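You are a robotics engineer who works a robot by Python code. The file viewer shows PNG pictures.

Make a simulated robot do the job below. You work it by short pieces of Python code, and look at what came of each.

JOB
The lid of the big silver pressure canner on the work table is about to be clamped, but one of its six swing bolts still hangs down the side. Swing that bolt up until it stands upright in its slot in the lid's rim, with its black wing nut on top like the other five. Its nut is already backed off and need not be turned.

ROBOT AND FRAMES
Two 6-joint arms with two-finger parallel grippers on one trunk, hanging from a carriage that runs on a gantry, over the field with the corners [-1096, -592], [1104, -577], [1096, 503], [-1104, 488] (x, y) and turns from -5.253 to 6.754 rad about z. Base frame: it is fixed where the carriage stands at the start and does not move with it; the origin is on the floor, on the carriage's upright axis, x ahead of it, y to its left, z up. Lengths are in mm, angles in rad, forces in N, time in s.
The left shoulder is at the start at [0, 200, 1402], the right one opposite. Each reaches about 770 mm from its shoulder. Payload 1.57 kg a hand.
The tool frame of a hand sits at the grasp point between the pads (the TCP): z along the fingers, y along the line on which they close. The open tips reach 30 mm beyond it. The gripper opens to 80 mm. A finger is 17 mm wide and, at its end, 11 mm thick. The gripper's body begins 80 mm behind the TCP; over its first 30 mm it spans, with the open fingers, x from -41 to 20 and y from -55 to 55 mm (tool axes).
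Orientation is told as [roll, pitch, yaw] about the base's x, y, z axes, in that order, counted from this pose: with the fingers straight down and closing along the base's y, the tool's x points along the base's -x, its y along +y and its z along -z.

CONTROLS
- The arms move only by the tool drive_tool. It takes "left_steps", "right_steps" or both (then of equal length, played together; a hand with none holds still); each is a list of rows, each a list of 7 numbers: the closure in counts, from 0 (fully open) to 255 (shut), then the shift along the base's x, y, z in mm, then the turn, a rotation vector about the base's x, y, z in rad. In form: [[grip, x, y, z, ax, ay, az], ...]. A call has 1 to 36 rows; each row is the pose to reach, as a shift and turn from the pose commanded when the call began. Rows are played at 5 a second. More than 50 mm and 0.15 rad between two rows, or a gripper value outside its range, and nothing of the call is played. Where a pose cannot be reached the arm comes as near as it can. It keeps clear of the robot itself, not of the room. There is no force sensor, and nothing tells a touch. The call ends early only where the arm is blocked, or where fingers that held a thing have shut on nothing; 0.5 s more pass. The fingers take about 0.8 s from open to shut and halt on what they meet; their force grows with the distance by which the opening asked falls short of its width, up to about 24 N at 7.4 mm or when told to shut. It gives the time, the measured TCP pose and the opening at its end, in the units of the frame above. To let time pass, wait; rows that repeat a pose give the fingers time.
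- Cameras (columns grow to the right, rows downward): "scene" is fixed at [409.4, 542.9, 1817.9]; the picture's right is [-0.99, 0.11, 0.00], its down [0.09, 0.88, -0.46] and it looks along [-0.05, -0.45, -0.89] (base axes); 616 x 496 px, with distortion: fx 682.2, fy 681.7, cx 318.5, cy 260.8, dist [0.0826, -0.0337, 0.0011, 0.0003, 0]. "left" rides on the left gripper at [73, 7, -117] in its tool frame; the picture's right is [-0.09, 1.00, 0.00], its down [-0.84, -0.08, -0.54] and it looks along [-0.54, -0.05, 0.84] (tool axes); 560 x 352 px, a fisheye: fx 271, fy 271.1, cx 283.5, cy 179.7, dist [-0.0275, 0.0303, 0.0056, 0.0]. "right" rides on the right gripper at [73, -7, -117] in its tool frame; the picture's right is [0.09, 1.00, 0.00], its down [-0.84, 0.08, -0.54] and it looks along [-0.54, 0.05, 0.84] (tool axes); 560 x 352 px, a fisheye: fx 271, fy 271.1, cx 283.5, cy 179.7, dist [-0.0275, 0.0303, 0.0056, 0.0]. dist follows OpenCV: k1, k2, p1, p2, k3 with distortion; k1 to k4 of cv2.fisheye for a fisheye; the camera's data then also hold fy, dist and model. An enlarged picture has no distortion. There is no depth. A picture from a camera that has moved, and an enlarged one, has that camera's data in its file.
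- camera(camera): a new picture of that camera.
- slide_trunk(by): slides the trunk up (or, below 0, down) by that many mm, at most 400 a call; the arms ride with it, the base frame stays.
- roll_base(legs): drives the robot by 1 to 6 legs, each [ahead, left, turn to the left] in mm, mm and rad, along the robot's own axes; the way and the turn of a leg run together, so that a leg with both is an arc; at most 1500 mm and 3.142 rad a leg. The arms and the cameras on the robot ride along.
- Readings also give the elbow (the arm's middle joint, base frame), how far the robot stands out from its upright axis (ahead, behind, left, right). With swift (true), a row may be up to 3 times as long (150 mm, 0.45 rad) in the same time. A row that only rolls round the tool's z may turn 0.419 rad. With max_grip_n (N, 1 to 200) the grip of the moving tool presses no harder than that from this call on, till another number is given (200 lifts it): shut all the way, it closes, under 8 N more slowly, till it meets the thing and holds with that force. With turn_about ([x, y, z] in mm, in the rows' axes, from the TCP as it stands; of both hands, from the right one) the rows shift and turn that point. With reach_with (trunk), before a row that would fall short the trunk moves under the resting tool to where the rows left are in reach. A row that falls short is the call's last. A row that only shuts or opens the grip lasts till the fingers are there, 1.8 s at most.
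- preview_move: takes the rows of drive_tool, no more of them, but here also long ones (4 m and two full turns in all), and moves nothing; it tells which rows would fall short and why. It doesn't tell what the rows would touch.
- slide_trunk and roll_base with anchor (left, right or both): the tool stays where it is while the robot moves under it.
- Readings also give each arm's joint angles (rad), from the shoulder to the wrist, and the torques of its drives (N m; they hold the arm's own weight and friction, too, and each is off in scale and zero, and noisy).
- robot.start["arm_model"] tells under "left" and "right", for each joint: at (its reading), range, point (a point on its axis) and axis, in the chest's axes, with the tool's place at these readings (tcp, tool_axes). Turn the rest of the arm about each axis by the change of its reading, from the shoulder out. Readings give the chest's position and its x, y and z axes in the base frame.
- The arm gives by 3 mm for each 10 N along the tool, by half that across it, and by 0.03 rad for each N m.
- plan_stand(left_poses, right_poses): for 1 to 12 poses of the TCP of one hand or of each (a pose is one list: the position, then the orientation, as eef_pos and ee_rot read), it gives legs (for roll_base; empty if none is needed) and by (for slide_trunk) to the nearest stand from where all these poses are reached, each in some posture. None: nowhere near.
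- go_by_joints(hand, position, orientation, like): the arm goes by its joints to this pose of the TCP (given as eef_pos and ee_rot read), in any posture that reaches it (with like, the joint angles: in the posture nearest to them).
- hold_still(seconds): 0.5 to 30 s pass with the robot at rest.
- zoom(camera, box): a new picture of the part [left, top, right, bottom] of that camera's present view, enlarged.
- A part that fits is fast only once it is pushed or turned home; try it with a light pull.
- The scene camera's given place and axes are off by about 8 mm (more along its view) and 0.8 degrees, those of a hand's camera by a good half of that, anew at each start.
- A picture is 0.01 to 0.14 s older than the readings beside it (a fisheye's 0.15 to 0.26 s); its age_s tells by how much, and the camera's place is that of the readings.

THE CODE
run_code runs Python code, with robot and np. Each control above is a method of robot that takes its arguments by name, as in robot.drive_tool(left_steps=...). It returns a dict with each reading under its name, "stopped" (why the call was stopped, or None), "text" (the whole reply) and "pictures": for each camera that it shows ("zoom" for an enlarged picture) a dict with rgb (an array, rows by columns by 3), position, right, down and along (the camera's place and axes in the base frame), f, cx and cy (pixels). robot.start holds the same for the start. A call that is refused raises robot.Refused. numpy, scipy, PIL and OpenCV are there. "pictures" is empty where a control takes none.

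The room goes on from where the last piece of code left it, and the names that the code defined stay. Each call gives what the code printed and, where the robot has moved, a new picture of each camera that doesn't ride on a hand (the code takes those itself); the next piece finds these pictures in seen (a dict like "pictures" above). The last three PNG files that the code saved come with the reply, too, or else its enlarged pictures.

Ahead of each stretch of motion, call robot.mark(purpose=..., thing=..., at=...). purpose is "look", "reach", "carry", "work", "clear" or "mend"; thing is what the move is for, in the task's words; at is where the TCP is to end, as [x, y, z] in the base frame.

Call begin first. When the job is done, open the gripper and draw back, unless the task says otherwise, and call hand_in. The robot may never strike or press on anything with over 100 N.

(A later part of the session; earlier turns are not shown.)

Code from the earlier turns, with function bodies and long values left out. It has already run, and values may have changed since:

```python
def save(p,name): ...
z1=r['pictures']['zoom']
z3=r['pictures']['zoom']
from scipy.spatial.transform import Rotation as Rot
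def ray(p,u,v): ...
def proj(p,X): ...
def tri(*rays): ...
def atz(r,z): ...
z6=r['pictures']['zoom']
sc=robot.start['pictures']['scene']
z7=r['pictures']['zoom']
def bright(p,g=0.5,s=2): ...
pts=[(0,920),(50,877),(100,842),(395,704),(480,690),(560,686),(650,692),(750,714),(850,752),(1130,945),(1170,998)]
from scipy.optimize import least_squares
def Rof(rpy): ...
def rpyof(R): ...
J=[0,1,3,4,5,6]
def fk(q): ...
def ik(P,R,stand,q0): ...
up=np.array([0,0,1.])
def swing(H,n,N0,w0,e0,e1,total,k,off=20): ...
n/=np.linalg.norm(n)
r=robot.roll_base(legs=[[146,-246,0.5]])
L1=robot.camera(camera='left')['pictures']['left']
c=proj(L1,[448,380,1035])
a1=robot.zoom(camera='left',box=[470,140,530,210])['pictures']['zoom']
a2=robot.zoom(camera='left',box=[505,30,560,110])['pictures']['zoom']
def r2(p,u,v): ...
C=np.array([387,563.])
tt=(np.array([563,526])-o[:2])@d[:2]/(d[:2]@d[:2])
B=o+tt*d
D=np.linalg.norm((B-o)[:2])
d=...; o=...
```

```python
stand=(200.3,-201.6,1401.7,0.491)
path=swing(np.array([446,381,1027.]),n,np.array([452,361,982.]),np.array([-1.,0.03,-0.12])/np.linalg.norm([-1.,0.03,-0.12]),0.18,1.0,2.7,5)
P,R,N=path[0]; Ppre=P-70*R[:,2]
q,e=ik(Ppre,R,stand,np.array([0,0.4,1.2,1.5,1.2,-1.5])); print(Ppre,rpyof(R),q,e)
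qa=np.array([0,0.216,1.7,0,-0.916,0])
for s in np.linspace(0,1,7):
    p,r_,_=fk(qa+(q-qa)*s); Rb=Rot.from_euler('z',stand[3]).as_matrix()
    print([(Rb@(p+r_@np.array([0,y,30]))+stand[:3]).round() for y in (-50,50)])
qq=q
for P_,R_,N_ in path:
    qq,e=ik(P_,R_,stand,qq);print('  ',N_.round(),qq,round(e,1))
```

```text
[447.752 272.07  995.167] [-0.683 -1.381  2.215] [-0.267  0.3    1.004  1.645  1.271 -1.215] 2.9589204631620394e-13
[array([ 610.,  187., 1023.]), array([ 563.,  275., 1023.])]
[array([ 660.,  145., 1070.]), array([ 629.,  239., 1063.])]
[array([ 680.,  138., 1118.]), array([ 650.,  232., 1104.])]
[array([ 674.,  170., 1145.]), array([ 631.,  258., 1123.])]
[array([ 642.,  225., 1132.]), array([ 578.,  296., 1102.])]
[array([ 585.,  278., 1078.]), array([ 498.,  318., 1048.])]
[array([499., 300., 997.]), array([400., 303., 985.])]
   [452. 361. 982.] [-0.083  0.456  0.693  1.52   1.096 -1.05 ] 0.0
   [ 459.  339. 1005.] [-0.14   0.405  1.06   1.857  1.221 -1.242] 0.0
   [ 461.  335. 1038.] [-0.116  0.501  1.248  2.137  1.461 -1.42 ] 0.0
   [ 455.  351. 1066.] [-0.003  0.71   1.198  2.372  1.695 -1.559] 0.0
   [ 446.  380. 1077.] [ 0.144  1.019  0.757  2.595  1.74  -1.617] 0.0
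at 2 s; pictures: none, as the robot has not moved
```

```python
robot.mark(purpose='reach',thing='wing nut of the hanging swing bolt',at=Ppre.round().tolist())
r=robot.go_by_joints(hand='left',position=Ppre.tolist(),orientation=rpyof(R).tolist(),like=[q[0],q[1],0,q[2],q[3],q[4],q[5]]); print(r['text']); last=r
cmdP,cmdR=Ppre.copy(),R.copy()
L2=robot.camera(camera='left')['pictures']['left']; bright(L2,0.8).save('z1.png')
def zoomat(L,X,h,cam='left'):
    c=proj(L,X); W,Hh=L['rgb'].shape[1],L['rgb'].shape[0]
    return robot.zoom(camera=cam,box=[max(0,int(c[0]-h)),max(0,int(c[1]-h)),min(W,int(c[0]+h)),min(Hh,int(c[1]+h))])['pictures']['zoom']
b1=zoomat(L2,[449,368,1012],58); bright(b1,0.6).save('z2.png')
```

```text
clock: 5.2
left_eef_pos: [448.0, 270.9, 994.7]
left_ee_rot: [-0.679, -1.382, 2.21]
left_finger_gap: 80.1
left_joint angles: [-0.267, 0.302, 0.0, 0.995, 1.642, 1.271, -1.21]
left_joint torques: [-0.05, 7.79, 0.38, 4.06, -0.82, 0.29, 0.06]
left_elbow: [225.1, -0.0, 1122.4]
right_eef_pos: [752.4, -134.0, 1042.0]
right_ee_rot: [0.001, -1.001, 0.493]
right_finger_gap: 80.0
right_joint angles: [0.0, 0.216, 0.0, 1.705, 0.0, -0.922, 0.0]
right_joint torques: [-0.08, 7.45, -0.03, 6.08, 0.04, 1.18, 0.07]
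right_elbow: [383.2, -332.8, 1113.1]
trunk travel left (down, up): [-562.0, 74.0]
robot x, y, heading: [200.1, -201.3, 0.491]
stands out: [549.0, 94.0, 353.0, 263.0]
chest position: [200.7, -202.0, 1401.7]
chest axes: [[0.8815, 0.4721, 0.0], [-0.4721, 0.8815, 0.0], [0.0, 0.0, 1.0]]
at 5 s; pictures: scene, z1.png, z2.png
```

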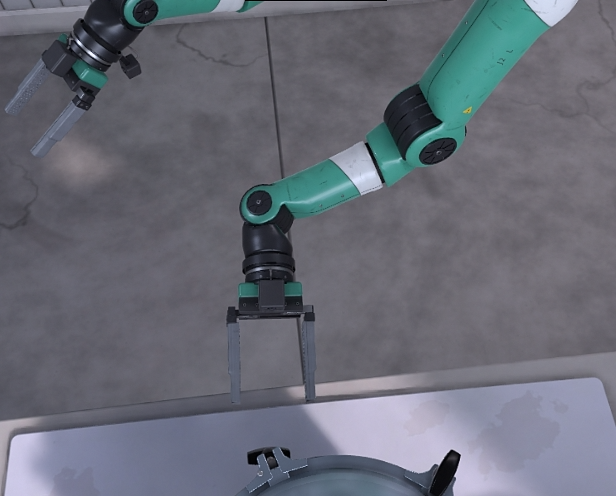

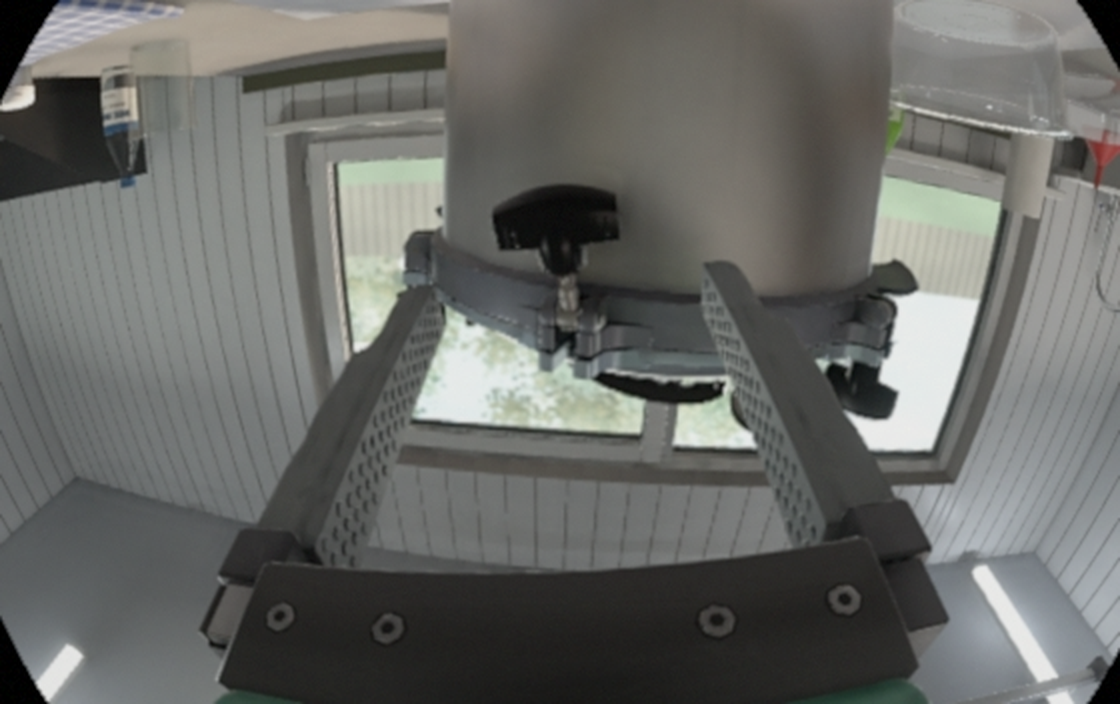

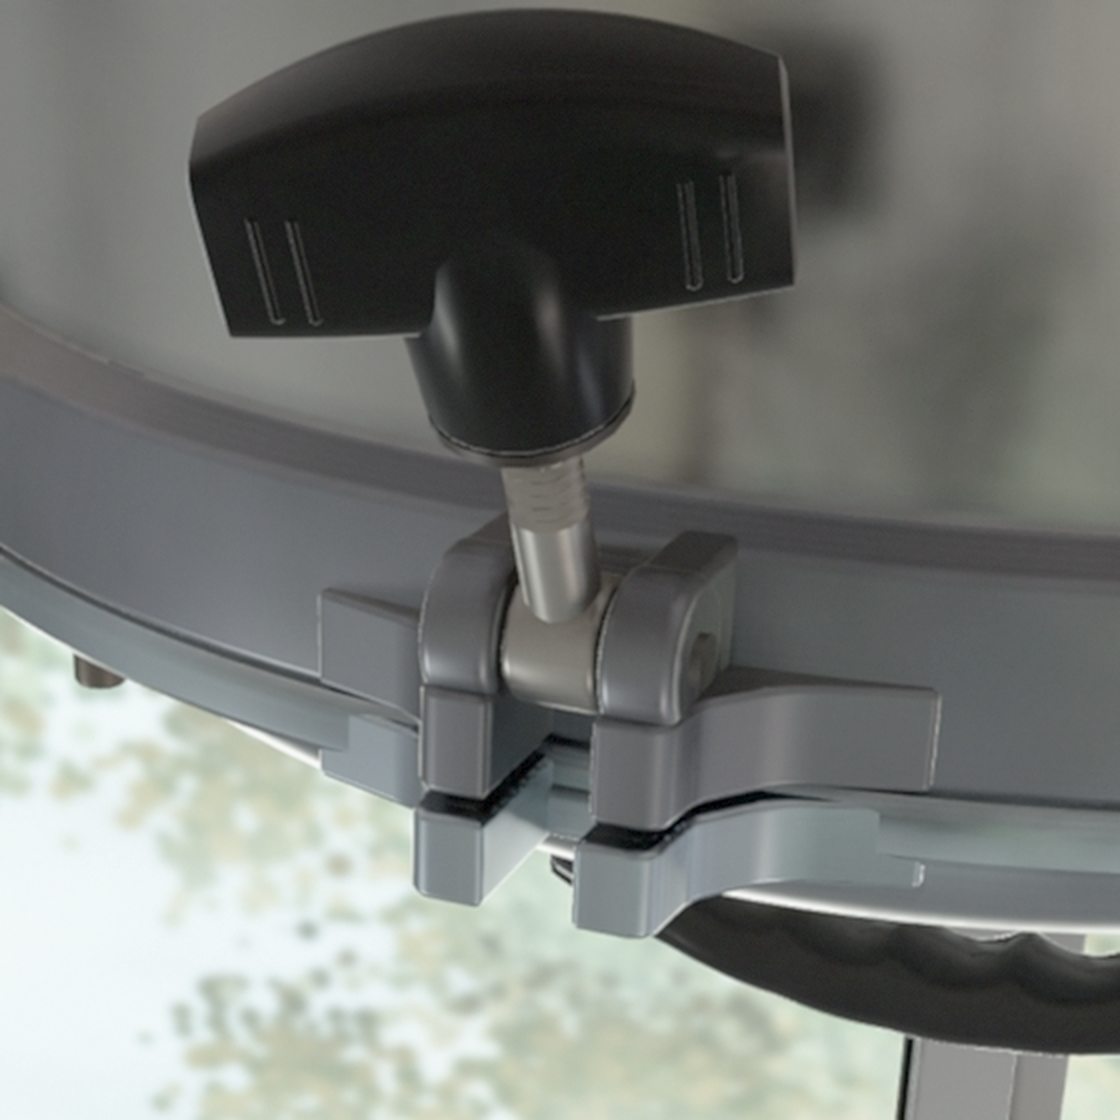

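```python
s1=robot.zoom(camera='scene',box=[210,380,335,480])['pictures']['zoom']; bright(s1,0.7).save('z1.png')
Pm=np.array(last['left_eef_pos']);Rm=Rof(last['left_ee_rot'])
for y in (-40,40):
  for x in (-8.5,8.5):
    X=Pm+Rm@np.array([x,y,30]); print(x,y,X,proj(s1,X)*2+.5, proj(L2,X)*2+.5)
f1=robot.zoom(camera='left',box=[185,90,395,200])['pictures']['zoom']; bright(f1,0.7).save('z2.png')
for y in (-40,40):
  for x in (-8.5,8.5):
    X=Pm+Rm@np.array([x,y,30]); print(x,y,proj(f1,X)*2+.5)
print('rib1',tri(r2(z3,878,840),r2(a2,613,1004),r2(b1,277,322)), tri(r2(b1,277,322),r2(z1,366,388)))
print('rib2',tri(r2(z3,913,822),r2(a2,641,992),r2(b1,316,323)), tri(r2(b1,316,323),r2(z1,406,377)))
print('rib3',tri(r2(a2,1033,835),r2(b1,695,289)), tri(r2(b1,695,289),r2(z1,785,344)))
print('rib4',tri(r2(a2,1092,810),r2(b1,736,281)), tri(r2(b1,736,281),r2(z1,825,347)))
print('lugL',tri(r2(b1,481,905),r2(z1,526,404)),'lugR',tri(r2(b1,574,927),r2(z1,648,347)))
```

```text
-8.5 -40 [ 488.191  300.59  1003.382] [224.556 183.82 ] [442.274 339.608]
8.5 -40 [490.095 298.03  986.684] [223.192 202.771] [431.123 291.994]
-8.5 40 [408.787 303.057 993.953] [871.054 158.351] [694.252 319.061]
8.5 40 [410.691 300.496 977.255] [857.708 177.53 ] [695.252 269.301]
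-8.5 -40 [212.668 698.706]
8.5 -40 [182.161 579.896]
-8.5 40 [834.337 647.879]
8.5 40 [839.521 523.109]
rib1 (array([476.3, 360.4, 988.6]), [2.2, 0.7, 2.3]) (array([472.8, 364.2, 987.4]), [2.5, 2.5])
rib2 (array([472.8, 359.6, 988.4]), [2.2, 0.5, 2.3]) (array([469.2, 363.6, 987.3]), [2.4, 2.4])
rib3 (array([438.9, 363.2, 983.4]), [0.7, 0.7]) (array([436.1, 363.9, 983.4]), [2.1, 2.1])
rib4 (array([435.3, 363.6, 982.6]), [0.6, 0.6]) (array([432.6, 364.4, 982.7]), [2.1, 2.1])
lugL (array([ 455. ,  381. , 1052.6]), [2.1, 2.1]) lugR (array([ 445. ,  377.8, 1053.2]), [2.2, 2.2])
at 5 s; pictures: z1.png, z2.png
```

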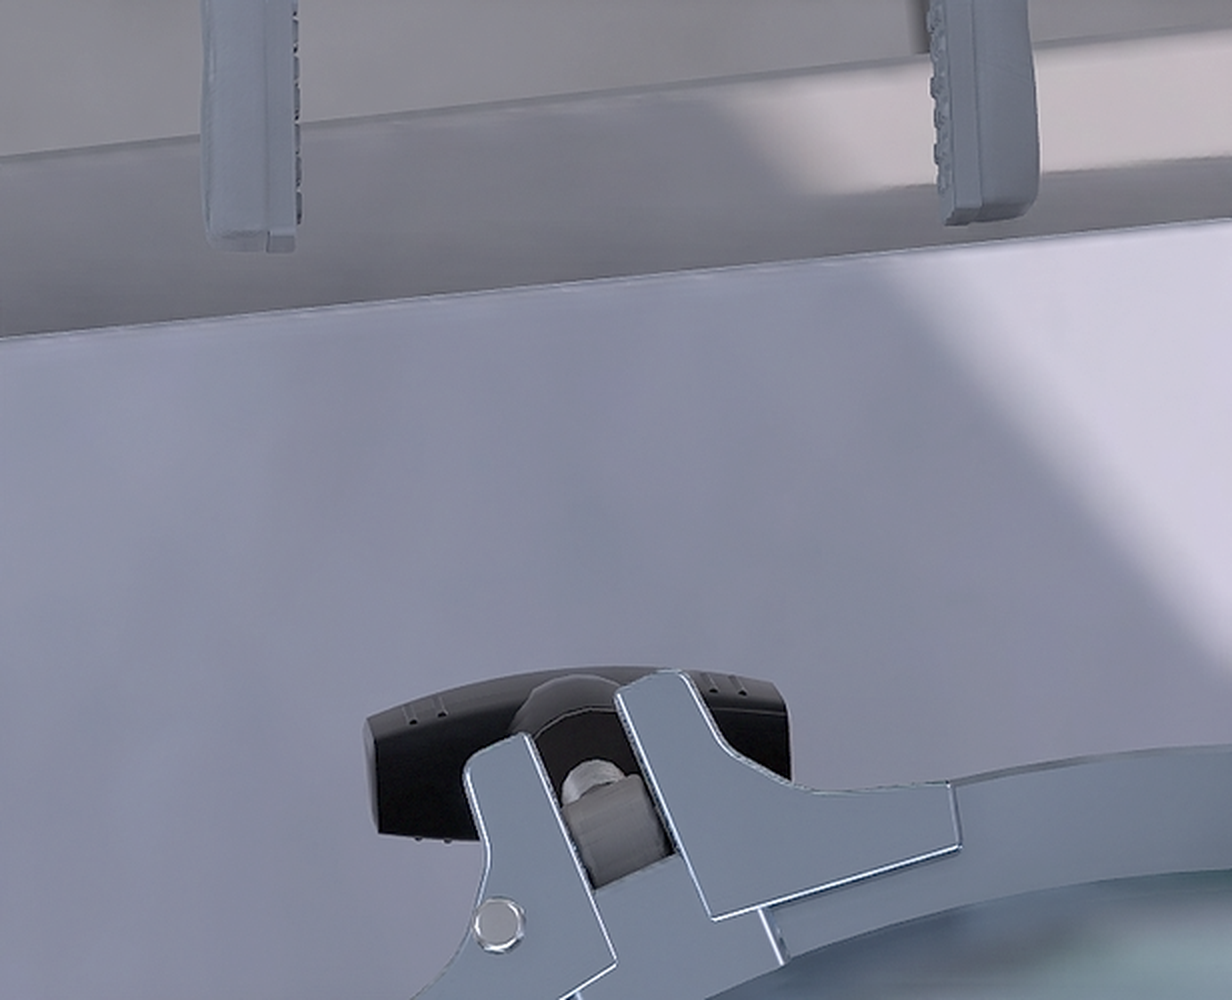

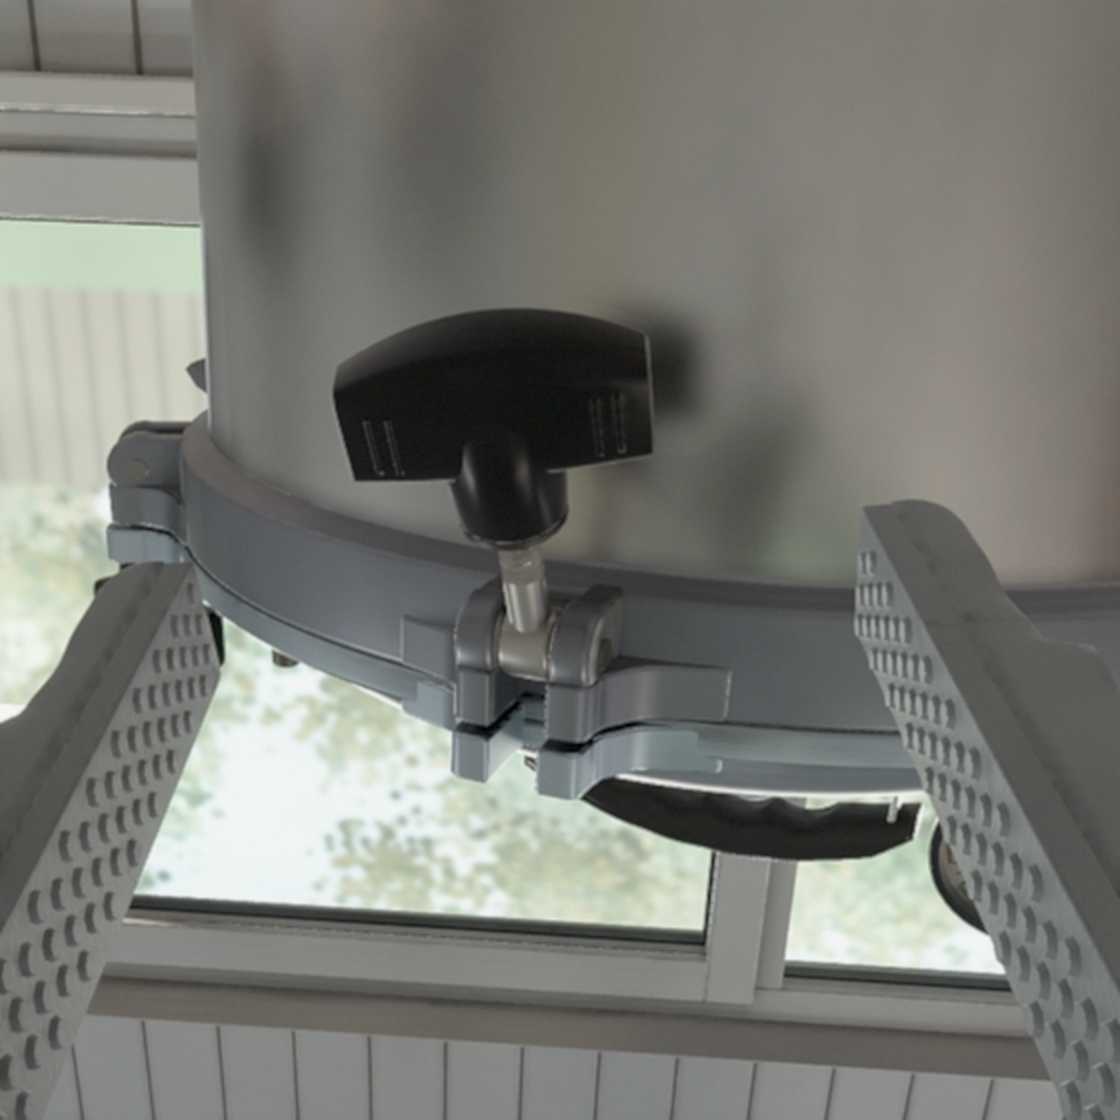

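```python
def corr(p,d):
    A=np.c_[p['right'],p['down'],p['along']]; A2=A@Rot.from_rotvec(d[3:6]).as_matrix()
    o=dict(p); o['position']=np.array(p['position'])+A@d[:3]; o['right'],o['down'],o['along']=A2.T; return o
feat={
 'rib1':[('h',z3,878,840),('h',a2,613,1004),('h',b1,277,322),('s',z1,366,388)],
 'rib2':[('h',z3,913,822),('h',a2,641,992),('h',b1,316,323),('s',z1,406,377)],
 'rib3':[('h',a2,1033,835),('h',b1,695,289),('s',z1,785,344)],
 'rib4':[('h',a2,1092,810),('h',b1,736,281),('s',z1,825,347)],
 'rib1b':[('h',z3,826,787),('h',a2,592,955),('h',b1,251,221)],
 'rib4b':[('h',a2,1065,735),('h',b1,728,176)],
 'lugL':[('h',b1,481,905),('s',z1,526,404)],
 'lugR':[('h',b1,574,927),('s',z1,648,347)],
 'lugRend':[('h',b1,922,884),('s',z1,1117,473)],
 'mat':[('h',z6,96,498),('s',sc,22.5,870.5),('h',L1,436,52)],
}
known=[('s',s1,294,243,Pm+Rm@[0,-41,30]),('s',s1,948.5,216.5,Pm+Rm@[0,41,30]),('h',f1,206,620,Pm+Rm@[0,-41,30]),('h',f1,859,565,Pm+Rm@[0,41,30])]
def bundle(feat,known):
    names=list(feat); X0=[tri(*[r2(p,u,v) for _,p,u,v in feat[k]])[0] for k in names]
    def f(x):
        d={'h':x[:6],'s':x[6:12]}; res=[x[:3]/3,x[3:6]/0.006,x[6:9]/8,x[9:12]/0.012]
        for i,k in enumerate(names):
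            X=x[12+3*i:15+3*i]
            for c,p,u,v in feat[k]:
                o,dd=r2(corr(p,d[c]),u,v); res.append(np.cross(X-o,dd)/(4 if k=='mat' else 0.7))
        for c,p,u,v,X in known:
            o,dd=r2(corr(p,d[c]),u,v); res.append(np.cross(X-o,dd)/0.5)
        return np.concatenate(res)
    s=least_squares(f,np.r_[np.zeros(12),np.ravel(X0)],x_scale='jac')
    print(s.x[:6],s.x[6:12],s.cost,np.abs(s.fun).max())
    return s.x[:6],s.x[6:12],{k:s.x[12+3*i:15+3*i] for i,k in enumerate(names)}
dh,ds,F=bundle(feat,known)
for k in F: print(k,F[k].round(1))
zl=(F['lugL'][2]+F['lugR'][2])/2
Z1=corr(z1,ds);B1=corr(b1,dh)
e=[atz(r2(Z1,*q_),zl) for q_ in [(529,407),(650,722),(648,350),(783,662)]]; print(e)
nn=(e[0]-e[1])+(e[2]-e[3]); nn/=np.linalg.norm(nn); print('n',nn)
Pz=np.array([atz(r2(corr(z7,ds),u,v),zl-4)[:2] for u,v in pts]);A=np.c_[2*Pz,np.ones(len(Pz))]; s_=np.linalg.lstsq(A,(Pz**2).sum(1),rcond=None)[0]; print(s_[:2],np.sqrt(s_[2]+s_[0]**2+s_[1]**2))
M=(F['lugL']+F['lugR'])/2; v=M[:2]-s_[:2]; print(v/np.linalg.norm(v),np.linalg.norm(v))
t=np.cross(nn,up)
def onplane(r,X,nv): o,d=r; return o+d*((X-o)@nv)/(d@nv)
def loc(X): return np.array([(X-M)@nn,(X-M)@t,X[2]]).round(1)
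for k in F: print(k,loc(F[k]))
for w in (12,13,14): print('pin',w,loc(onplane(r2(B1,702,660),M+w*t,t)))
print('outer lug',[loc(atz(r2(Z1,*q_),zl)) for q_ in [(437,460),(745,325),(800,420),(620,625),(735,572)]])
print('eye',[loc(atz(r2(Z1,*q_),1027)) for q_ in [(575,508),(683,462)]])
```

```text
[-1.075  1.703 -1.097 -0.007 -0.007 -0.01 ] [ 2.522 -2.813  0.907  0.004 -0.015 -0.006] 12.908649844930398 1.6371984603794076
rib1 [477.9 358.2 989.9]
rib2 [474.5 357.5 989.6]
rib3 [441.3 357.1 985. ]
rib4 [437.8 357.5 984.2]
rib1b [478.9 352.7 980.6]
rib4b [438.9 352.8 974.6]
lugL [ 459.7  375.  1053.9]
lugR [ 449.7  371.5 1054.1]
lugRend [ 413.   384.7 1053.4]
mat [859.2 243.4 764.6]
[array([ 459.7,  375.2, 1054. ]), array([ 451.5,  400.5, 1054. ]), array([ 449.9,  371.7, 1054. ]), array([ 440.8,  397. , 1054. ])]
n [ 0.324 -0.946  0.   ]
[392.224 555.418] 173.12622183609514
[ 0.324 -0.946] 192.62132477277834
rib1 [ 21.7 -17.1 989.9]
rib2 [ 21.2 -13.6 989.6]
rib3 [ 10.9  17.9 985. ]
rib4 [  9.4  21.1 984.2]
rib1b [ 27.2 -16.3 980.6]
rib4b [ 14.2  21.6 974.6]
lugL [  -0.1   -5.3 1053.9]
lugR [   0.1    5.3 1054.1]
lugRend [ -24.4   35.7 1053.4]
mat [ 253.7 -340.7  764.6]
pin 12 [ -17.1   12.  1029.5]
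pin 13 [ -14.    13.  1028.2]
pin 14 [ -10.8   14.  1027. ]
outer lug [array([  -1.2,  -13.6, 1054. ]), array([  -1.4,   12.9, 1054. ]), array([ -10.2,   14.1, 1054. ]), array([ -19.1,   -5.1, 1054. ]), array([ -19. ,    4.7, 1054. ])]
eye [array([  -3.3,   -4.8, 1027. ]), array([  -3.6,    4.7, 1027. ])]
at 5 s; pictures: none, as the robot has not moved
```

```python
n=nn
def W(a,b,z): X=M+a*n+b*t; X[2]=z; return X
H=W(-12.3,0,1027.6); N0=W(11.6,0,979.0); w0=-0.312*n+0.939*t-0.144*up; w0/=np.linalg.norm(w0)
OFF=19
Pg,Rg,_=swing(H,n,N0,w0,0.18,1.0,2.68,2,OFF)[0]; print(H,N0,w0,Pg)
def row(g,P,R,P0,R0_): return [g]+list(map(float,P-P0))+list(map(float,Rot.from_matrix(R@R0_.T).as_rotvec()))
full=np.array(row(38,Pg,Rg,Pm,Rm)); print(full)
rows=[(full*s).tolist() for s in (0.15,0.42,0.7,0.9,1.0)]
for x in rows: x[0]=int(x[0])
robot.mark(purpose='reach',thing='wing nut of the hanging swing bolt',at=Pg.round().tolist())
last=robot.drive_tool(left_steps=rows); print(last['text'])
L3=robot.camera(camera='left')['pictures']['left']
c1=zoomat(L3,N0+[0,0,12],88); bright(c1,0.6).save('z1.png')
s2=robot.zoom(camera='scene',box=[220,415,320,496])['pictures']['zoom']; bright(s2,0.6).save('z2.png')
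```

```text
[ 450.742  384.856 1027.6  ] [458.474 362.241 979.   ] [-0.99  -0.009 -0.144] [458.252 343.427 981.642]
[ 38.     10.252  72.527 -13.058   0.006  -0.026   0.041]
clock: 6.7
left_eef_pos: [458.2, 342.1, 983.5]
left_ee_rot: [-0.795, -1.368, 2.364]
left_finger_gap: 68.9
left_joint angles: [-0.094, 0.609, 0.0, 0.375, 1.459, 1.152, -0.845]
left_joint torques: [0.52, 9.76, 0.21, 3.91, -0.67, 0.45, 0.01]
left_elbow: [292.6, 51.4, 1170.2]
right_eef_pos: [752.4, -134.0, 1041.9]
right_ee_rot: [0.001, -1.001, 0.493]
right_finger_gap: 80.0
right_joint angles: [0.0, 0.216, 0.0, 1.705, 0.0, -0.922, 0.0]
right_joint torques: [-0.05, 7.6, 0.11, 6.18, 0.06, 1.16, 0.04]
right_elbow: [383.2, -332.8, 1113.1]
left joints allow a turn about the tool's z of: [0.0, 0.0]
trunk travel left (down, up): [-562.0, 74.0]
robot x, y, heading: [200.0, -201.3, 0.491]
stands out: [549.0, 94.0, 408.0, 263.0]
chest position: [200.7, -202.0, 1401.7]
chest axes: [[0.8815, 0.4722, 0.0], [-0.4722, 0.8815, 0.0], [0.0, 0.0, 1.0]]
at 7 s; pictures: scene, z1.png, z2.png
```

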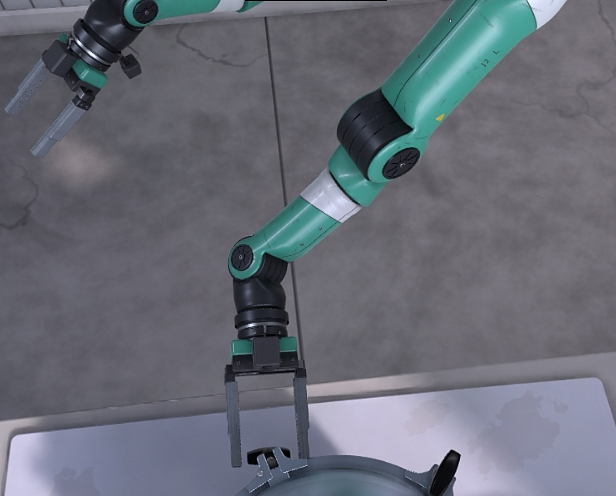

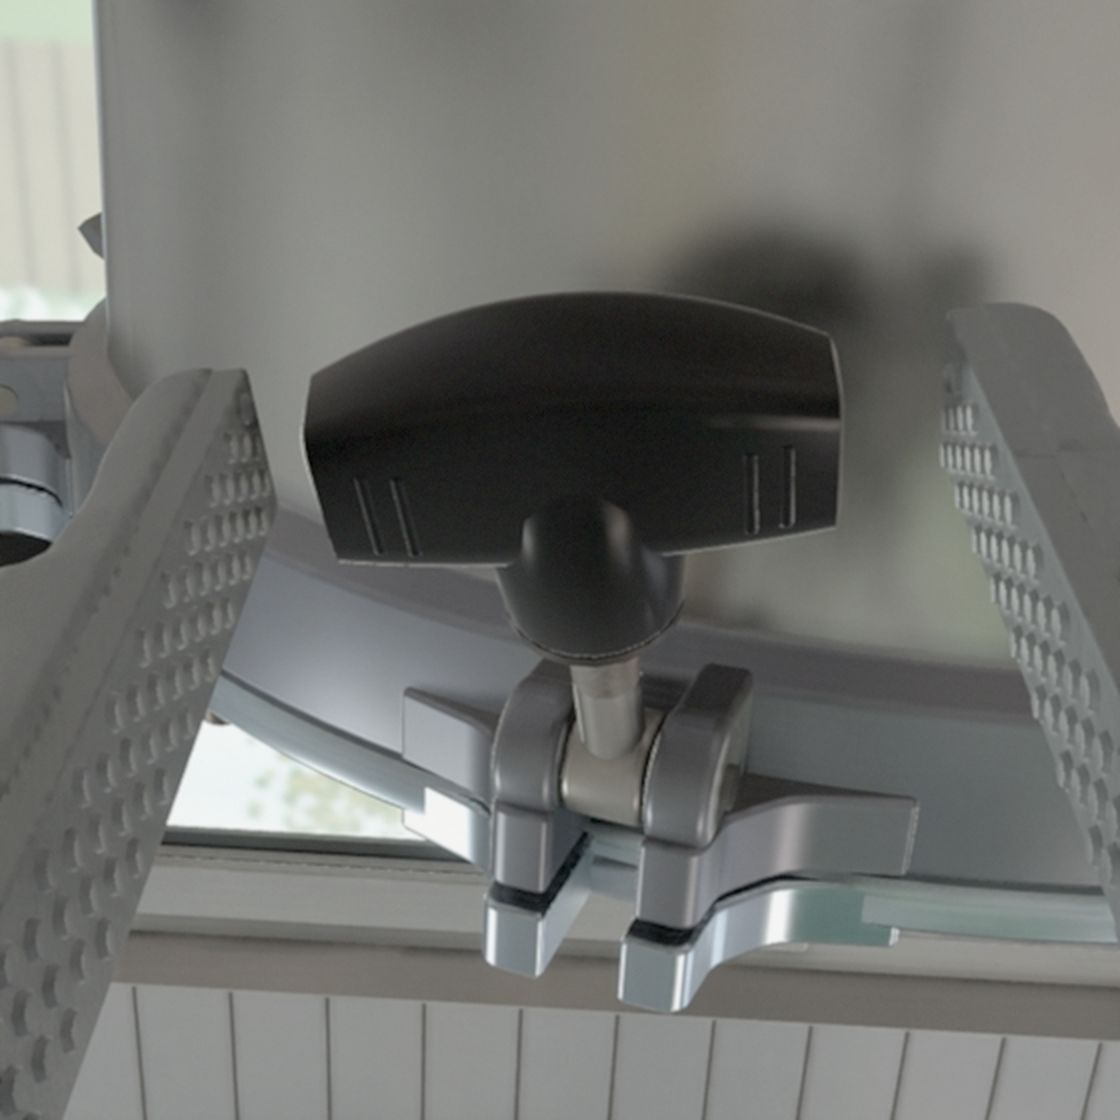

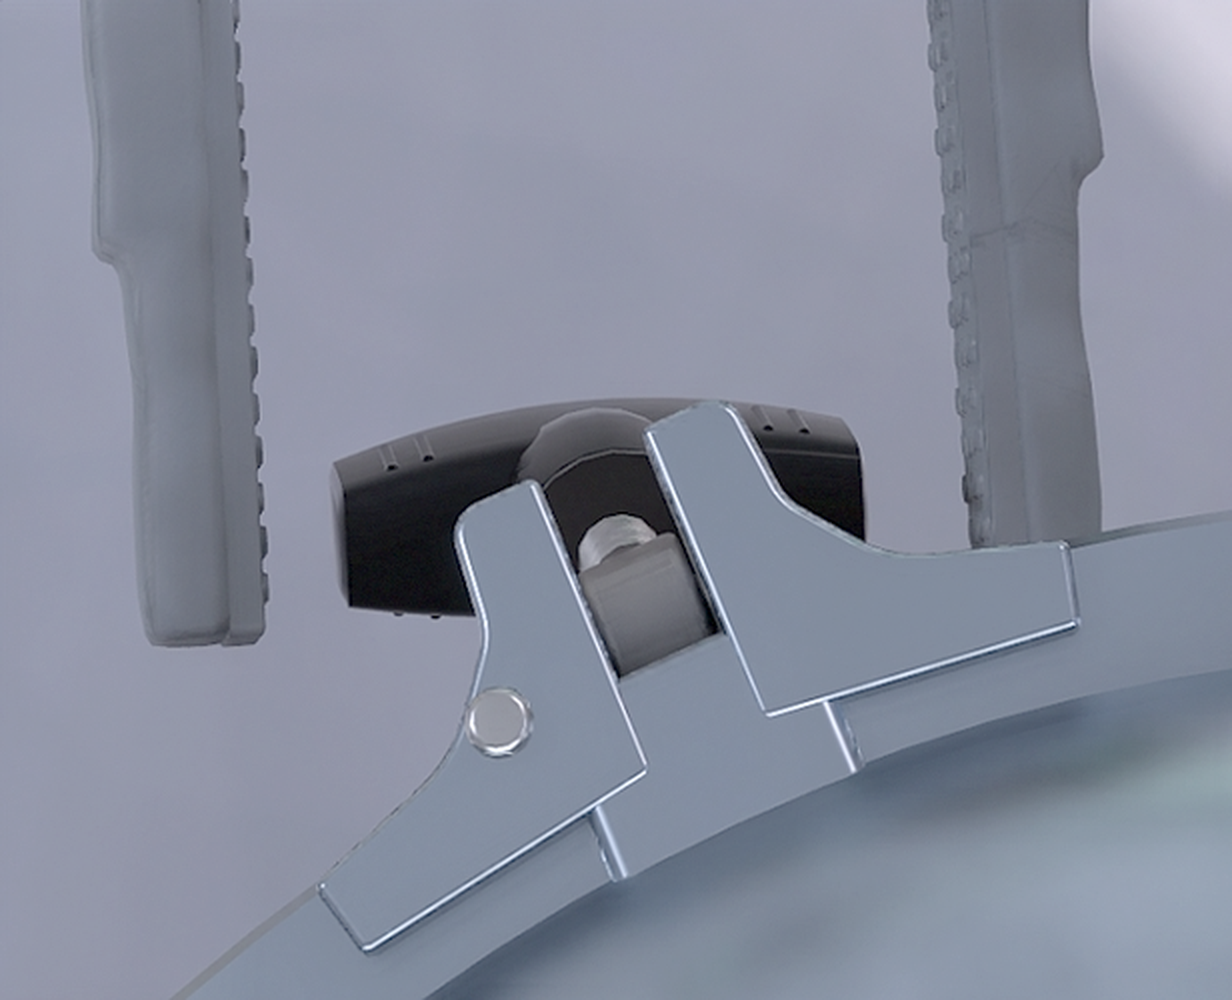

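```python
Pm2=np.array(last['left_eef_pos']);Rm2=Rof(last['left_ee_rot'])
for k,uv in {'rib1':(378,552),'rib2':(413,554),'rib3':(752,531),'rib4':(787,526),'rib1b':(360,480),'rib4b':(789,447),'lugL':(539,977),'lugR':(619,997),'lugRend':(897,941)}.items(): feat[k].append(('h',c1,*uv))
known+= [('s',s2,261,636,Pm2+Rm2@[0,-35.4,30]),('h',c1,260,435,Pm2+Rm2@[0,-35.4,30]),('h',c1,945,380,Pm2+Rm2@[0,35.4,30])]
dh,ds,F=bundle(feat,known)
M=(F['lugL']+F['lugR'])/2
for k in F: print(k,F[k].round(1),loc(F[k]))
rc=(F['rib1']+F['rib4']+F['rib1b']+F['rib4b'])/4
w=(F['rib4']+F['rib4b']-F['rib1']-F['rib1b']);w/=np.linalg.norm(w)
b=n*np.sin(0.46)-up*np.cos(0.46); nv=np.cross(b,w); nv*=np.sign(nv@n)
N0n=rc-7.7*nv; print(N0n,loc(N0n),w,'in tool',Rm2.T@(N0n-Pm2),Rm2.T@w)
B1=corr(b1,dh);C1=corr(c1,dh)
print('pin',loc(onplane(r2(B1,702,660),M+13.5*t,t)),loc(onplane(r2(C1,732,785),M+13.5*t,t)),loc(tri(r2(B1,702,660),r2(C1,732,785))[0]))
print('nut centre in scene',atz(r2(corr(s2,ds),598,515),N0n[2]))
```

```text
[ 0.476  0.27  -1.137 -0.013 -0.016 -0.009] [-1.917 -6.092  0.124  0.    -0.009  0.001] 33.43118082518225 2.708443531192099
rib1 [478.8 357.5 990. ] [ 21.7 -16.7 990. ]
rib2 [475.3 356.8 989.7] [ 21.2 -13.1 989.7]
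rib3 [442.4 356.8 985.2] [ 10.6  18.1 985.2]
rib4 [438.9 357.2 984.5] [  9.1  21.2 984.5]
rib1b [479.6 351.7 980.6] [ 27.5 -15.5 980.6]
rib4b [440.1 351.6 974.9] [ 14.7  21.9 974.9]
lugL [ 461.   374.4 1054.7] [   0.    -5.3 1054.7]
lugR [ 451.   371.  1054.7] [  -0.     5.3 1054.7]
lugRend [ 414.4  384.7 1054.3] [ -24.9   35.5 1054.3]
mat [857.7 240.9 767.3] [ 254.6 -337.4  767.3]
[459.779 361.483 979.308] [ 11.8   0.1 979.3] [-0.99  -0.005 -0.14 ] in tool [ 1.594 -1.124 19.798] [-0.004  1.     0.003]
pin [ -13.9   13.5 1028.1] [ -12.    13.5 1029.3] [  -6.7   15.3 1025.5]
nut centre in scene [460.2 362.4 979.3]
at 7 s; pictures: none, as the robot has not moved
```

```python
N0=np.array([460.0,361.9,979.3]); H=W(-12.3,0,1028.2); print(H,np.linalg.norm(N0-H))
robot.mark(purpose='reach',thing='wing nut of the hanging swing bolt',at=[460,342,983])
last=robot.drive_tool(left_steps=[[255,1.5,0,0,0,0,0]],max_grip_n=10); print(last['text'])
L4=robot.camera(camera='left')['pictures']['left']
c2=zoomat(L4,N0+[0,0,12],88); bright(c2,0.6).save('z1.png')
s3=robot.zoom(camera='scene',box=[220,415,320,496])['pictures']['zoom']; bright(s3,0.6).save('z2.png')
```

```text
[ 452.057  384.303 1028.2  ] 54.37112045322724
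clock: 8.1
left_eef_pos: [459.0, 341.6, 984.4]
left_ee_rot: [-0.805, -1.368, 2.369]
left_finger_gap: 50.5
left_joint angles: [-0.094, 0.606, 0.0, 0.382, 1.457, 1.147, -0.846]
left_joint torques: [2.32, 7.33, 0.46, 2.68, -0.1, 1.02, 0.03]
left_elbow: [294.9, 52.9, 1172.3]
left hand out of reach, approached as far as the arm can: row 1 (row 1: the arm is stretched; short by 4.0 mm and 0.0 rad)
right_eef_pos: [752.9, -132.8, 1041.3]
right_ee_rot: [0.001, -1.001, 0.493]
right_finger_gap: 80.0
right_joint angles: [0.0, 0.216, 0.0, 1.705, 0.0, -0.922, 0.0]
right_joint torques: [-0.02, 7.22, 0.2, 6.11, 0.0, 1.15, 0.07]
right_elbow: [383.2, -332.8, 1113.1]
left joints allow a turn about the tool's z of: [2.269, -3.84]
trunk travel left (down, up): [-562.0, 74.0]
robot x, y, heading: [200.1, -201.3, 0.491]
stands out: [549.0, 94.0, 402.0, 263.0]
chest position: [201.2, -202.5, 1402.2]
chest axes: [[0.8816, 0.472, 0.0004], [-0.472, 0.8816, -0.0002], [-0.0005, 0.0, 1.0]]
at 8 s; pictures: scene, z1.png, z2.png
```

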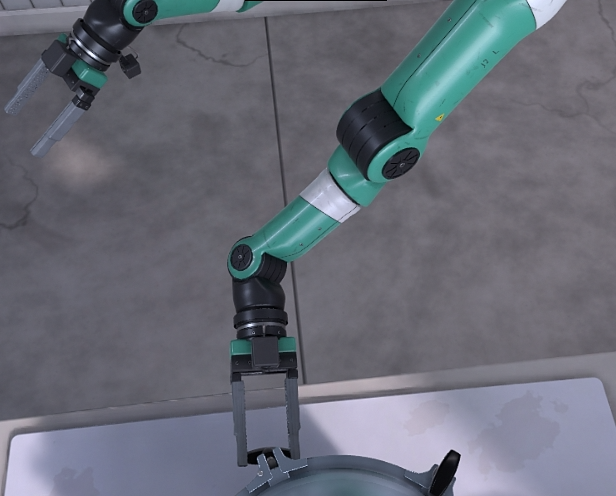

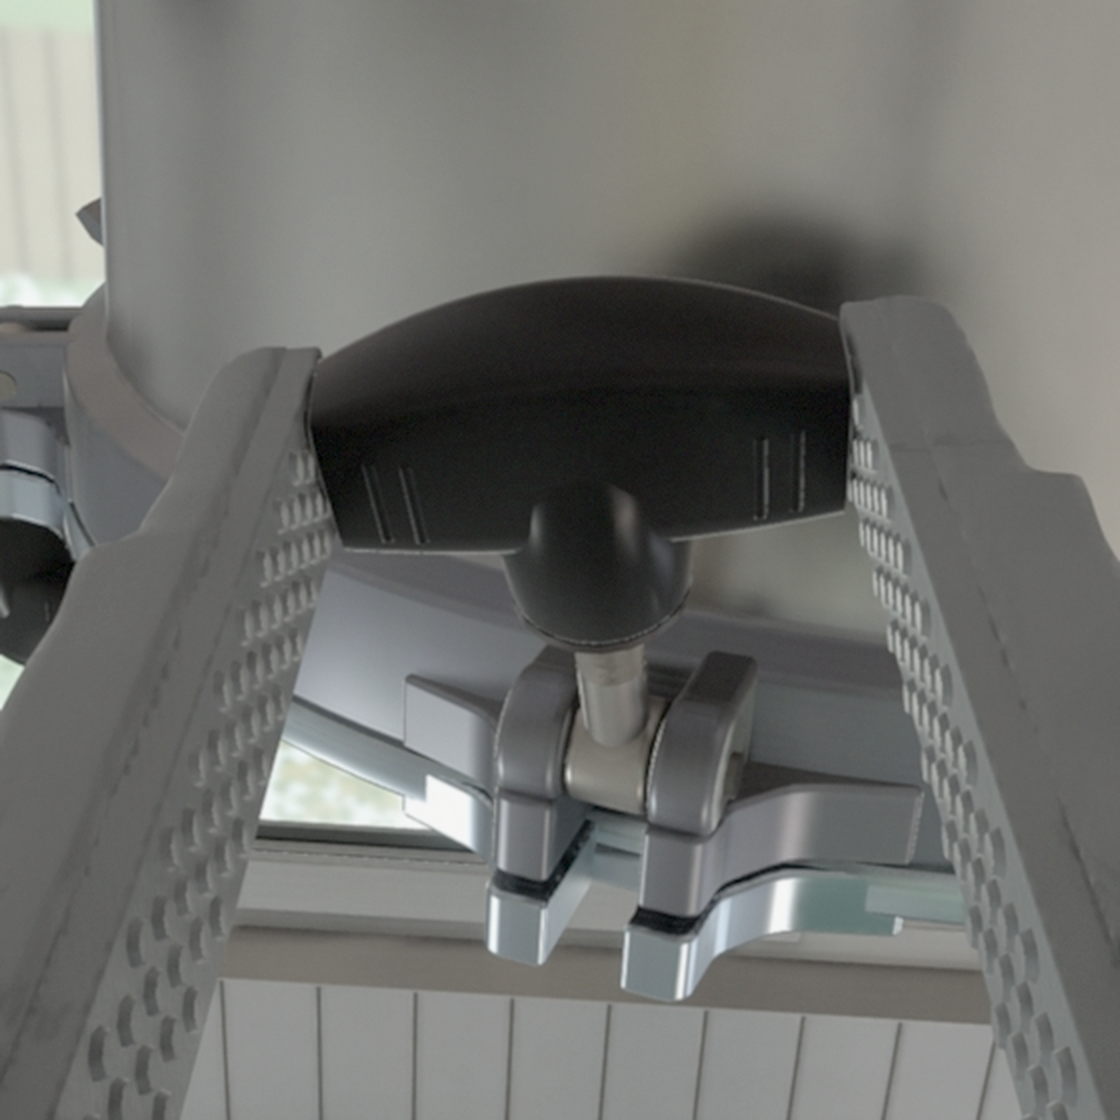

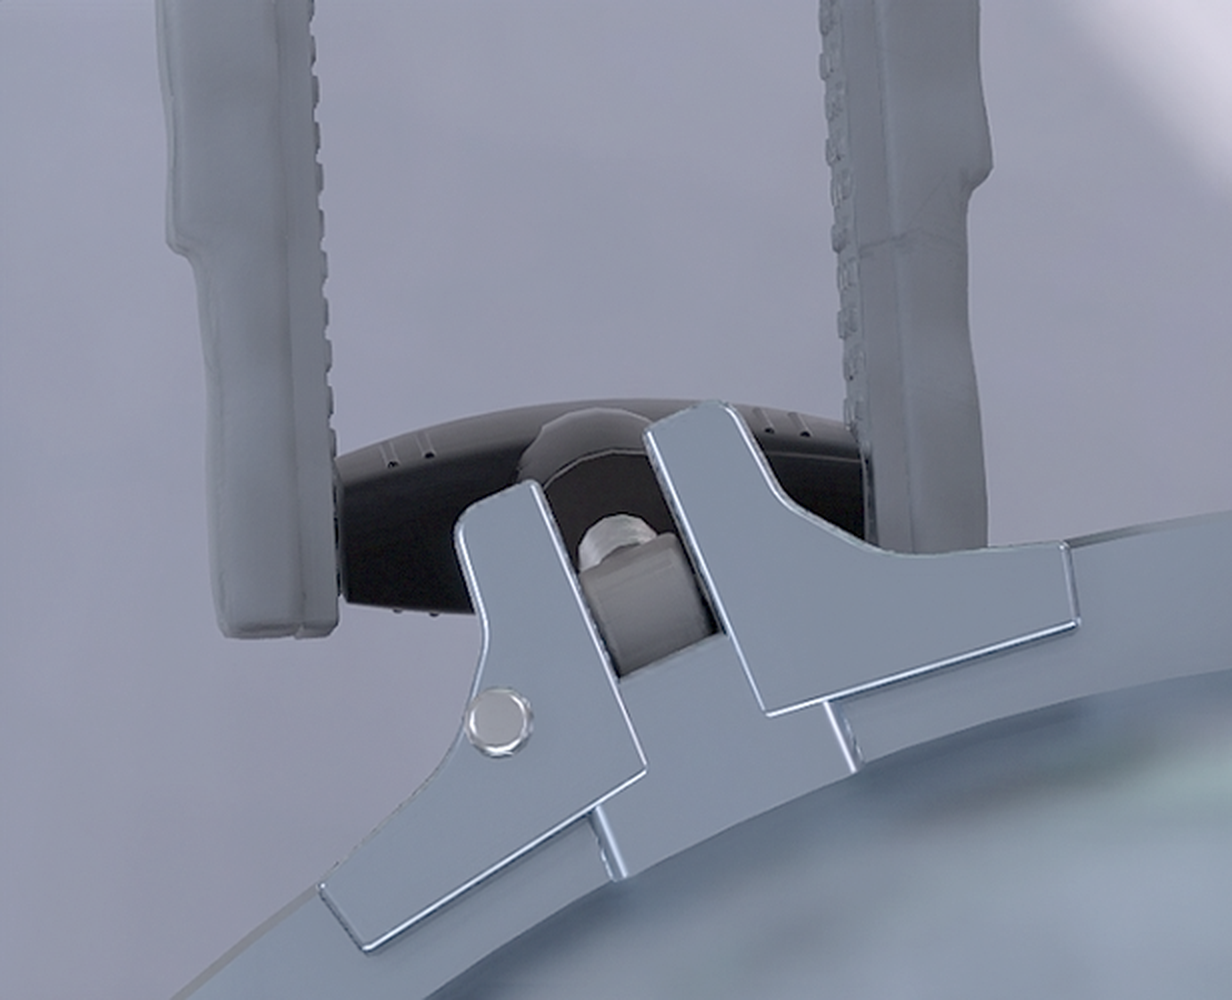

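```python
for dy in (0,3,6):
    print(dy,robot.preview_move(left_steps=[[255,0,dy,-dy,0,0,0]])['text'])
Pm3=np.array(last['left_eef_pos']);Rm3=Rof(last['left_ee_rot'])
g=Rm3.T@(N0-Pm3); print('grip point',g)
th0=np.arctan2((N0-H)@n,-(N0-H)[2]); tot=np.pi-th0; print(np.degrees(th0),tot)
e0=np.arcsin(-Rm3[2,2])
def pose(a,slip_tot=1.95,g=g):
    # rigid turn about the hinge by a, less a pivot about the wing's own axis
    Rr=Rot.from_rotvec(t*a).as_matrix(); N=H+Rr@(N0-H)
    R=Rr@Rm3@Rot.from_rotvec([0,-slip_tot*a/tot,0]).as_matrix()
    return N-R@g,R,N
qq=np.array(last['left_joint angles'])[J]
for a in np.linspace(0,tot,10):
    P_,R_,N_=pose(a); qq,e=ik(P_,R_,stand,qq); print(round(np.degrees(a+th0)),P_.round(1),R_[:,2],qq,round(e,1))
rows=[row(255,*pose(a)[:2],Pm3,Rm3) for a in np.linspace(0,tot+0.06,19)[1:]]
print(robot.preview_move(left_steps=rows)['text'])
```

```text
0 every row is in reach
3 every row is in reach
6 left hand would fall short: row 1 (row 1: the arm is stretched; short by 6.0 mm and 0.0 rad; the last pose is in reach with the trunk moved by -100.0 mm; with reach_with the robot looks for a place from which the rows are in reach)
grip point [ 2.286 -0.32  20.827]
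25.922592987393475 2.689158055305384
26 [459.  341.6 984.4] [ 0.017  0.99  -0.14 ] [-0.098  0.587  0.43   1.473  1.149 -0.877] 0.0
43 [463.6 329.3 994.9] [-0.008  0.978 -0.208] [-0.132  0.493  0.742  1.664  1.174 -1.051] 0.0
60 [ 467.5  320.3 1009. ] [-0.045  0.958 -0.283] [-0.153  0.476  0.913  1.815  1.244 -1.156] 0.0
77 [ 470.2  315.5 1025.7] [-0.092  0.927 -0.363] [-0.159  0.496  1.03   1.942  1.338 -1.242] 0.0
94 [ 471.6  315.4 1043.5] [-0.145  0.882 -0.448] [-0.147  0.546  1.098  2.051  1.442 -1.319] 0.0
112 [ 471.4  320.1 1060.9] [-0.2    0.823 -0.532] [-0.118  0.62   1.117  2.145  1.546 -1.386] 0.0
129 [ 469.9  329.4 1076.5] [-0.254  0.749 -0.611] [-0.074  0.714  1.079  2.231  1.636 -1.444] 0.0
146 [ 467.1  342.5 1088.9] [-0.304  0.665 -0.682] [-0.02   0.826  0.976  2.314  1.698 -1.488] 0.0
163 [ 463.3  358.3 1097.1] [-0.349  0.574 -0.741] [ 0.038  0.96   0.786  2.397  1.712 -1.513] 0.0
180 [ 458.9  375.5 1100.4] [-0.386  0.481 -0.787] [ 0.097  1.23   0.251  2.48   1.552 -1.434] 0.3
left hand would fall short: row 18 (row 18: the arm is stretched; short by 4.0 mm and 0.017 rad; the last pose is in reach with the trunk moved by -50.0 mm; with reach_with the robot looks for a place from which the rows are in reach)
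at 8 s; pictures: scene
```

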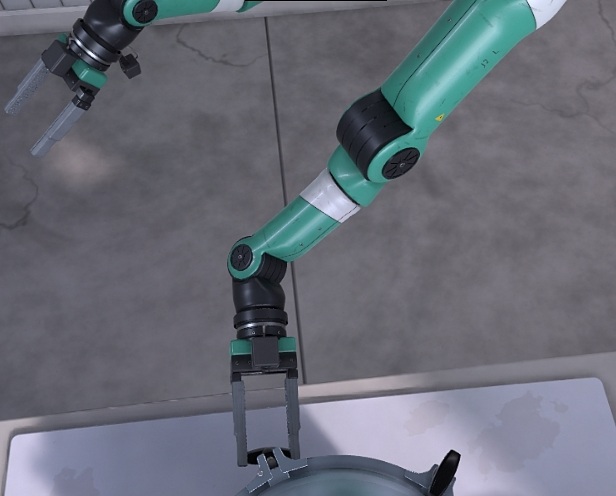

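```python
for st in (1.95,2.15,2.35,2.5,2.65):
    qq=np.array([0.04,0.9,0.8,2.3,1.7,-1.5]); print(st)
    for a in (tot-0.3,tot,tot+0.08):
        P_,R_,N_=pose(a,st); qq,e=ik(P_,R_,stand,qq); pts_=fk(qq)[2]; print('  ',round(np.degrees(a+th0)),P_.round(1),R_[:,2],qq,round(e,1),round(np.linalg.norm(pts_[4]-pts_[1]),1))
    rows=[row(255,*pose(a,st)[:2],Pm3,Rm3) for a in np.linspace(0,tot+0.1,19)[1:]]
    print(robot.preview_move(left_steps=rows)['text'])
```

```text
1.95
   163 [ 463.3  358.3 1097.1] [-0.348  0.574 -0.741] [ 0.038  0.96   0.787  2.396  1.712 -1.513] 0.0 523.1
   180 [ 458.9  375.5 1100.4] [-0.386  0.481 -0.787] [ 0.097  1.23   0.251  2.48   1.552 -1.434] 0.3 542.1
   185 [ 457.7  380.2 1100.4] [-0.394  0.457 -0.797] [ 0.112  1.236  0.251  2.499  1.554 -1.467] 4.0 542.1
left hand would fall short: row 18 (row 18: the arm is stretched; short by 7.0 mm and 0.052 rad; the last pose is in reach with the trunk moved by -50.0 mm; with reach_with the robot looks for a place from which the rows are in reach)
2.15
   163 [ 465.3  356.2 1094.6] [-0.435  0.66  -0.612] [-0.019  1.068  0.419  2.237  1.606 -1.297] 0.0 540.3
   180 [ 461.1  373.  1097.8] [-0.478  0.592 -0.649] [ 0.031  1.172  0.251  2.294  1.558 -1.347] 9.2 542.1
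   185 [ 459.9  377.5 1097.8] [-0.487  0.575 -0.657] [ 0.044  1.177  0.251  2.308  1.557 -1.38 ] 12.0 542.1
left hand would fall short: row 16, 17, 18 (row 16: the arm is stretched; short by 4.0 mm and 0.017 rad; the last pose is in reach with the trunk moved by -100.0 mm; with reach_with the robot looks for a place from which the rows are in reach)
2.35
   163 [ 467.   354.6 1091.8] [-0.508  0.726 -0.464] [-0.062  1.085  0.251  2.087  1.571 -1.154] 12.6 542.1
   180 [ 462.8  370.9 1094.7] [-0.551  0.68  -0.485] [-0.021  1.108  0.251  2.12   1.569 -1.274] 21.1 542.1
   185 [ 461.6  375.3 1094.6] [-0.559  0.669 -0.489] [-0.01   1.112  0.251  2.127  1.566 -1.306] 23.3 542.1
left hand would fall short: row 14, 15, 16, 17, 18 (row 14: the arm is stretched; short by 9.0 mm and 0.052 rad; the last pose is in reach with the trunk moved by -200.0 mm; with reach_with the robot looks for a place from which the rows are in reach)
2.5
   163 [ 468.1  353.6 1089.4] [-0.552  0.76  -0.343] [-0.086  1.042  0.251  1.982  1.587 -1.114] 24.3 542.1
   180 [ 463.9  369.6 1092. ] [-0.591  0.727 -0.349] [-0.05   1.058  0.251  1.995  1.58  -1.23 ] 31.7 542.1
   185 [ 462.6  373.9 1091.8] [-0.598  0.721 -0.349] [-0.041  1.06   0.251  1.997  1.575 -1.26 ] 33.4 542.1
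left hand would fall short: row 10, 11, 12, 13, 14, 15, 16, 17, 18 (row 10: the arm is stretched; short by 8.0 mm and 0.052 rad; no clear posture reaches the last pose from here; it does with the tool turned by [0.105, -0.157, -0.489] rad about the base axes; with reach_with the robot looks for a place from which the rows are in reach)
2.65
   163 [ 469.   353.  1086.8] [-0.586  0.781 -0.216] [-0.105  1.     0.251  1.881  1.604 -1.082] 36.7 542.1
   180 [ 464.6  368.7 1089.1] [-0.618  0.759 -0.205] [-0.072  1.007  0.251  1.875  1.593 -1.195] 43.3 542.1
   185 [ 463.4  372.9 1088.8] [-0.623  0.756 -0.201] [-0.064  1.007  0.251  1.871  1.586 -1.224] 44.6 542.1
left hand would fall short: row 6, 7, 8, 9, 10, 11, 12, 13, 14, 15, 16, 17, 18 (row 6: the arm is stretched; short by 8.0 mm and 0.052 rad; no clear posture reaches the last pose from here; it does with the tool turned by [-0.244, -0.297, -0.349] rad about the base axes; with reach_with the robot looks for a place from which the rows are in reach)
at 8 s; pictures: scene
```

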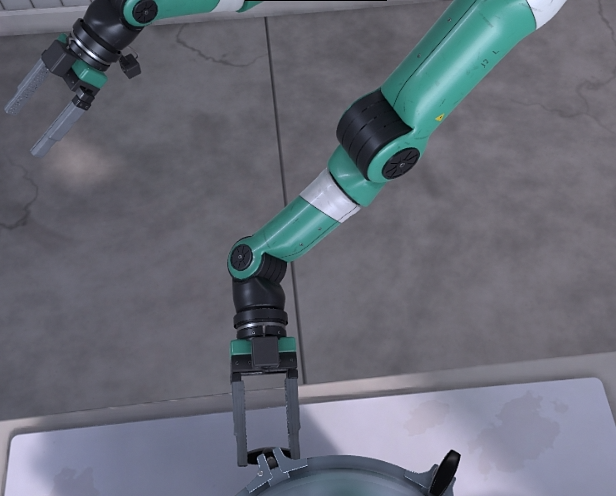

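```python
for st in (1.8,1.7,1.6,1.5):
    qq=np.array([0.04,0.9,0.8,2.3,1.7,-1.5]); print(st)
    for a in (tot-0.3,tot,tot+0.08):
        P_,R_,N_=pose(a,st); qq,e=ik(P_,R_,stand,qq); pts_=fk(qq)[2]; print('  ',round(np.degrees(a+th0)),P_.round(1),R_[:,2],qq,round(e,1),round(np.linalg.norm(pts_[4]-pts_[1]),1))
    rows=[row(255,*pose(a,st)[:2],Pm3,Rm3) for a in np.linspace(0,tot+0.1,19)[1:]]
    print(robot.preview_move(left_steps=rows)['text'])
```

```text
1.8
   163 [ 461.7  360.  1098.5] [-0.276  0.497 -0.822] [ 0.089  0.94   0.913  2.525  1.761 -1.597] 0.0 513.2
   180 [ 457.2  377.7 1101.8] [-0.306  0.385 -0.87 ] [ 0.155  1.133  0.553  2.623  1.684 -1.59 ] 0.0 536.1
   185 [ 455.9  382.5 1101.8] [-0.313  0.356 -0.881] [ 0.172  1.272  0.251  2.649  1.555 -1.538] 0.4 542.1
left hand would fall short: row 18 (row 18: the arm is stretched; short by 4.0 mm and 0.017 rad; the last pose is in reach with the trunk moved by -50.0 mm; with reach_with the robot looks for a place from which the rows are in reach)
1.7
   163 [ 460.6  361.3 1099.3] [-0.225  0.441 -0.869] [ 0.126  0.937  0.968  2.615  1.789 -1.638] 0.0 508.3
   180 [ 455.9  379.2 1102.6] [-0.249  0.317 -0.915] [ 0.197  1.128  0.61   2.722  1.715 -1.638] 0.0 533.6
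   185 [ 454.6  384.1 1102.5] [-0.255  0.283 -0.925] [ 0.215  1.235  0.38   2.75   1.622 -1.615] 0.0 541.0
every row is in reach
1.6
   163 [ 459.5  362.6 1099.9] [-0.173  0.382 -0.908] [ 0.166  0.939  1.005  2.708  1.814 -1.669] 0.0 504.7
   180 [ 454.6  380.8 1103.1] [-0.19   0.244 -0.951] [ 0.241  1.136  0.629  2.823  1.733 -1.673] 0.0 532.6
   185 [ 453.3  385.7 1103. ] [-0.194  0.207 -0.959] [ 0.26   1.247  0.387  2.853  1.632 -1.658] 0.0 540.9
every row is in reach
1.5
   163 [ 458.3  364.  1100.4] [-0.119  0.319 -0.94 ] [ 0.207  0.944  1.026  2.803  1.834 -1.693] 0.0 502.6
   180 [ 453.3  382.4 1103.4] [-0.129  0.17  -0.977] [ 0.26   1.133  0.649  2.862  1.749 -1.69 ] 12.3 531.6
   185 [ 452.   387.3 1103.3] [-0.131  0.13  -0.983] [ 0.268  1.209  0.478  2.862  1.68  -1.679] 18.6 538.7
left hand would fall short: row 18 (row 18: joint 4 at its end (1 is at the shoulder); short by 11.0 mm and 0.122 rad; no clear posture reaches the last pose from here; it does with the tool turned by [0.262, -0.017, -0.035] rad about the base axes; with reach_with the robot looks for a place from which the rows are in reach)
at 8 s; pictures: scene
```

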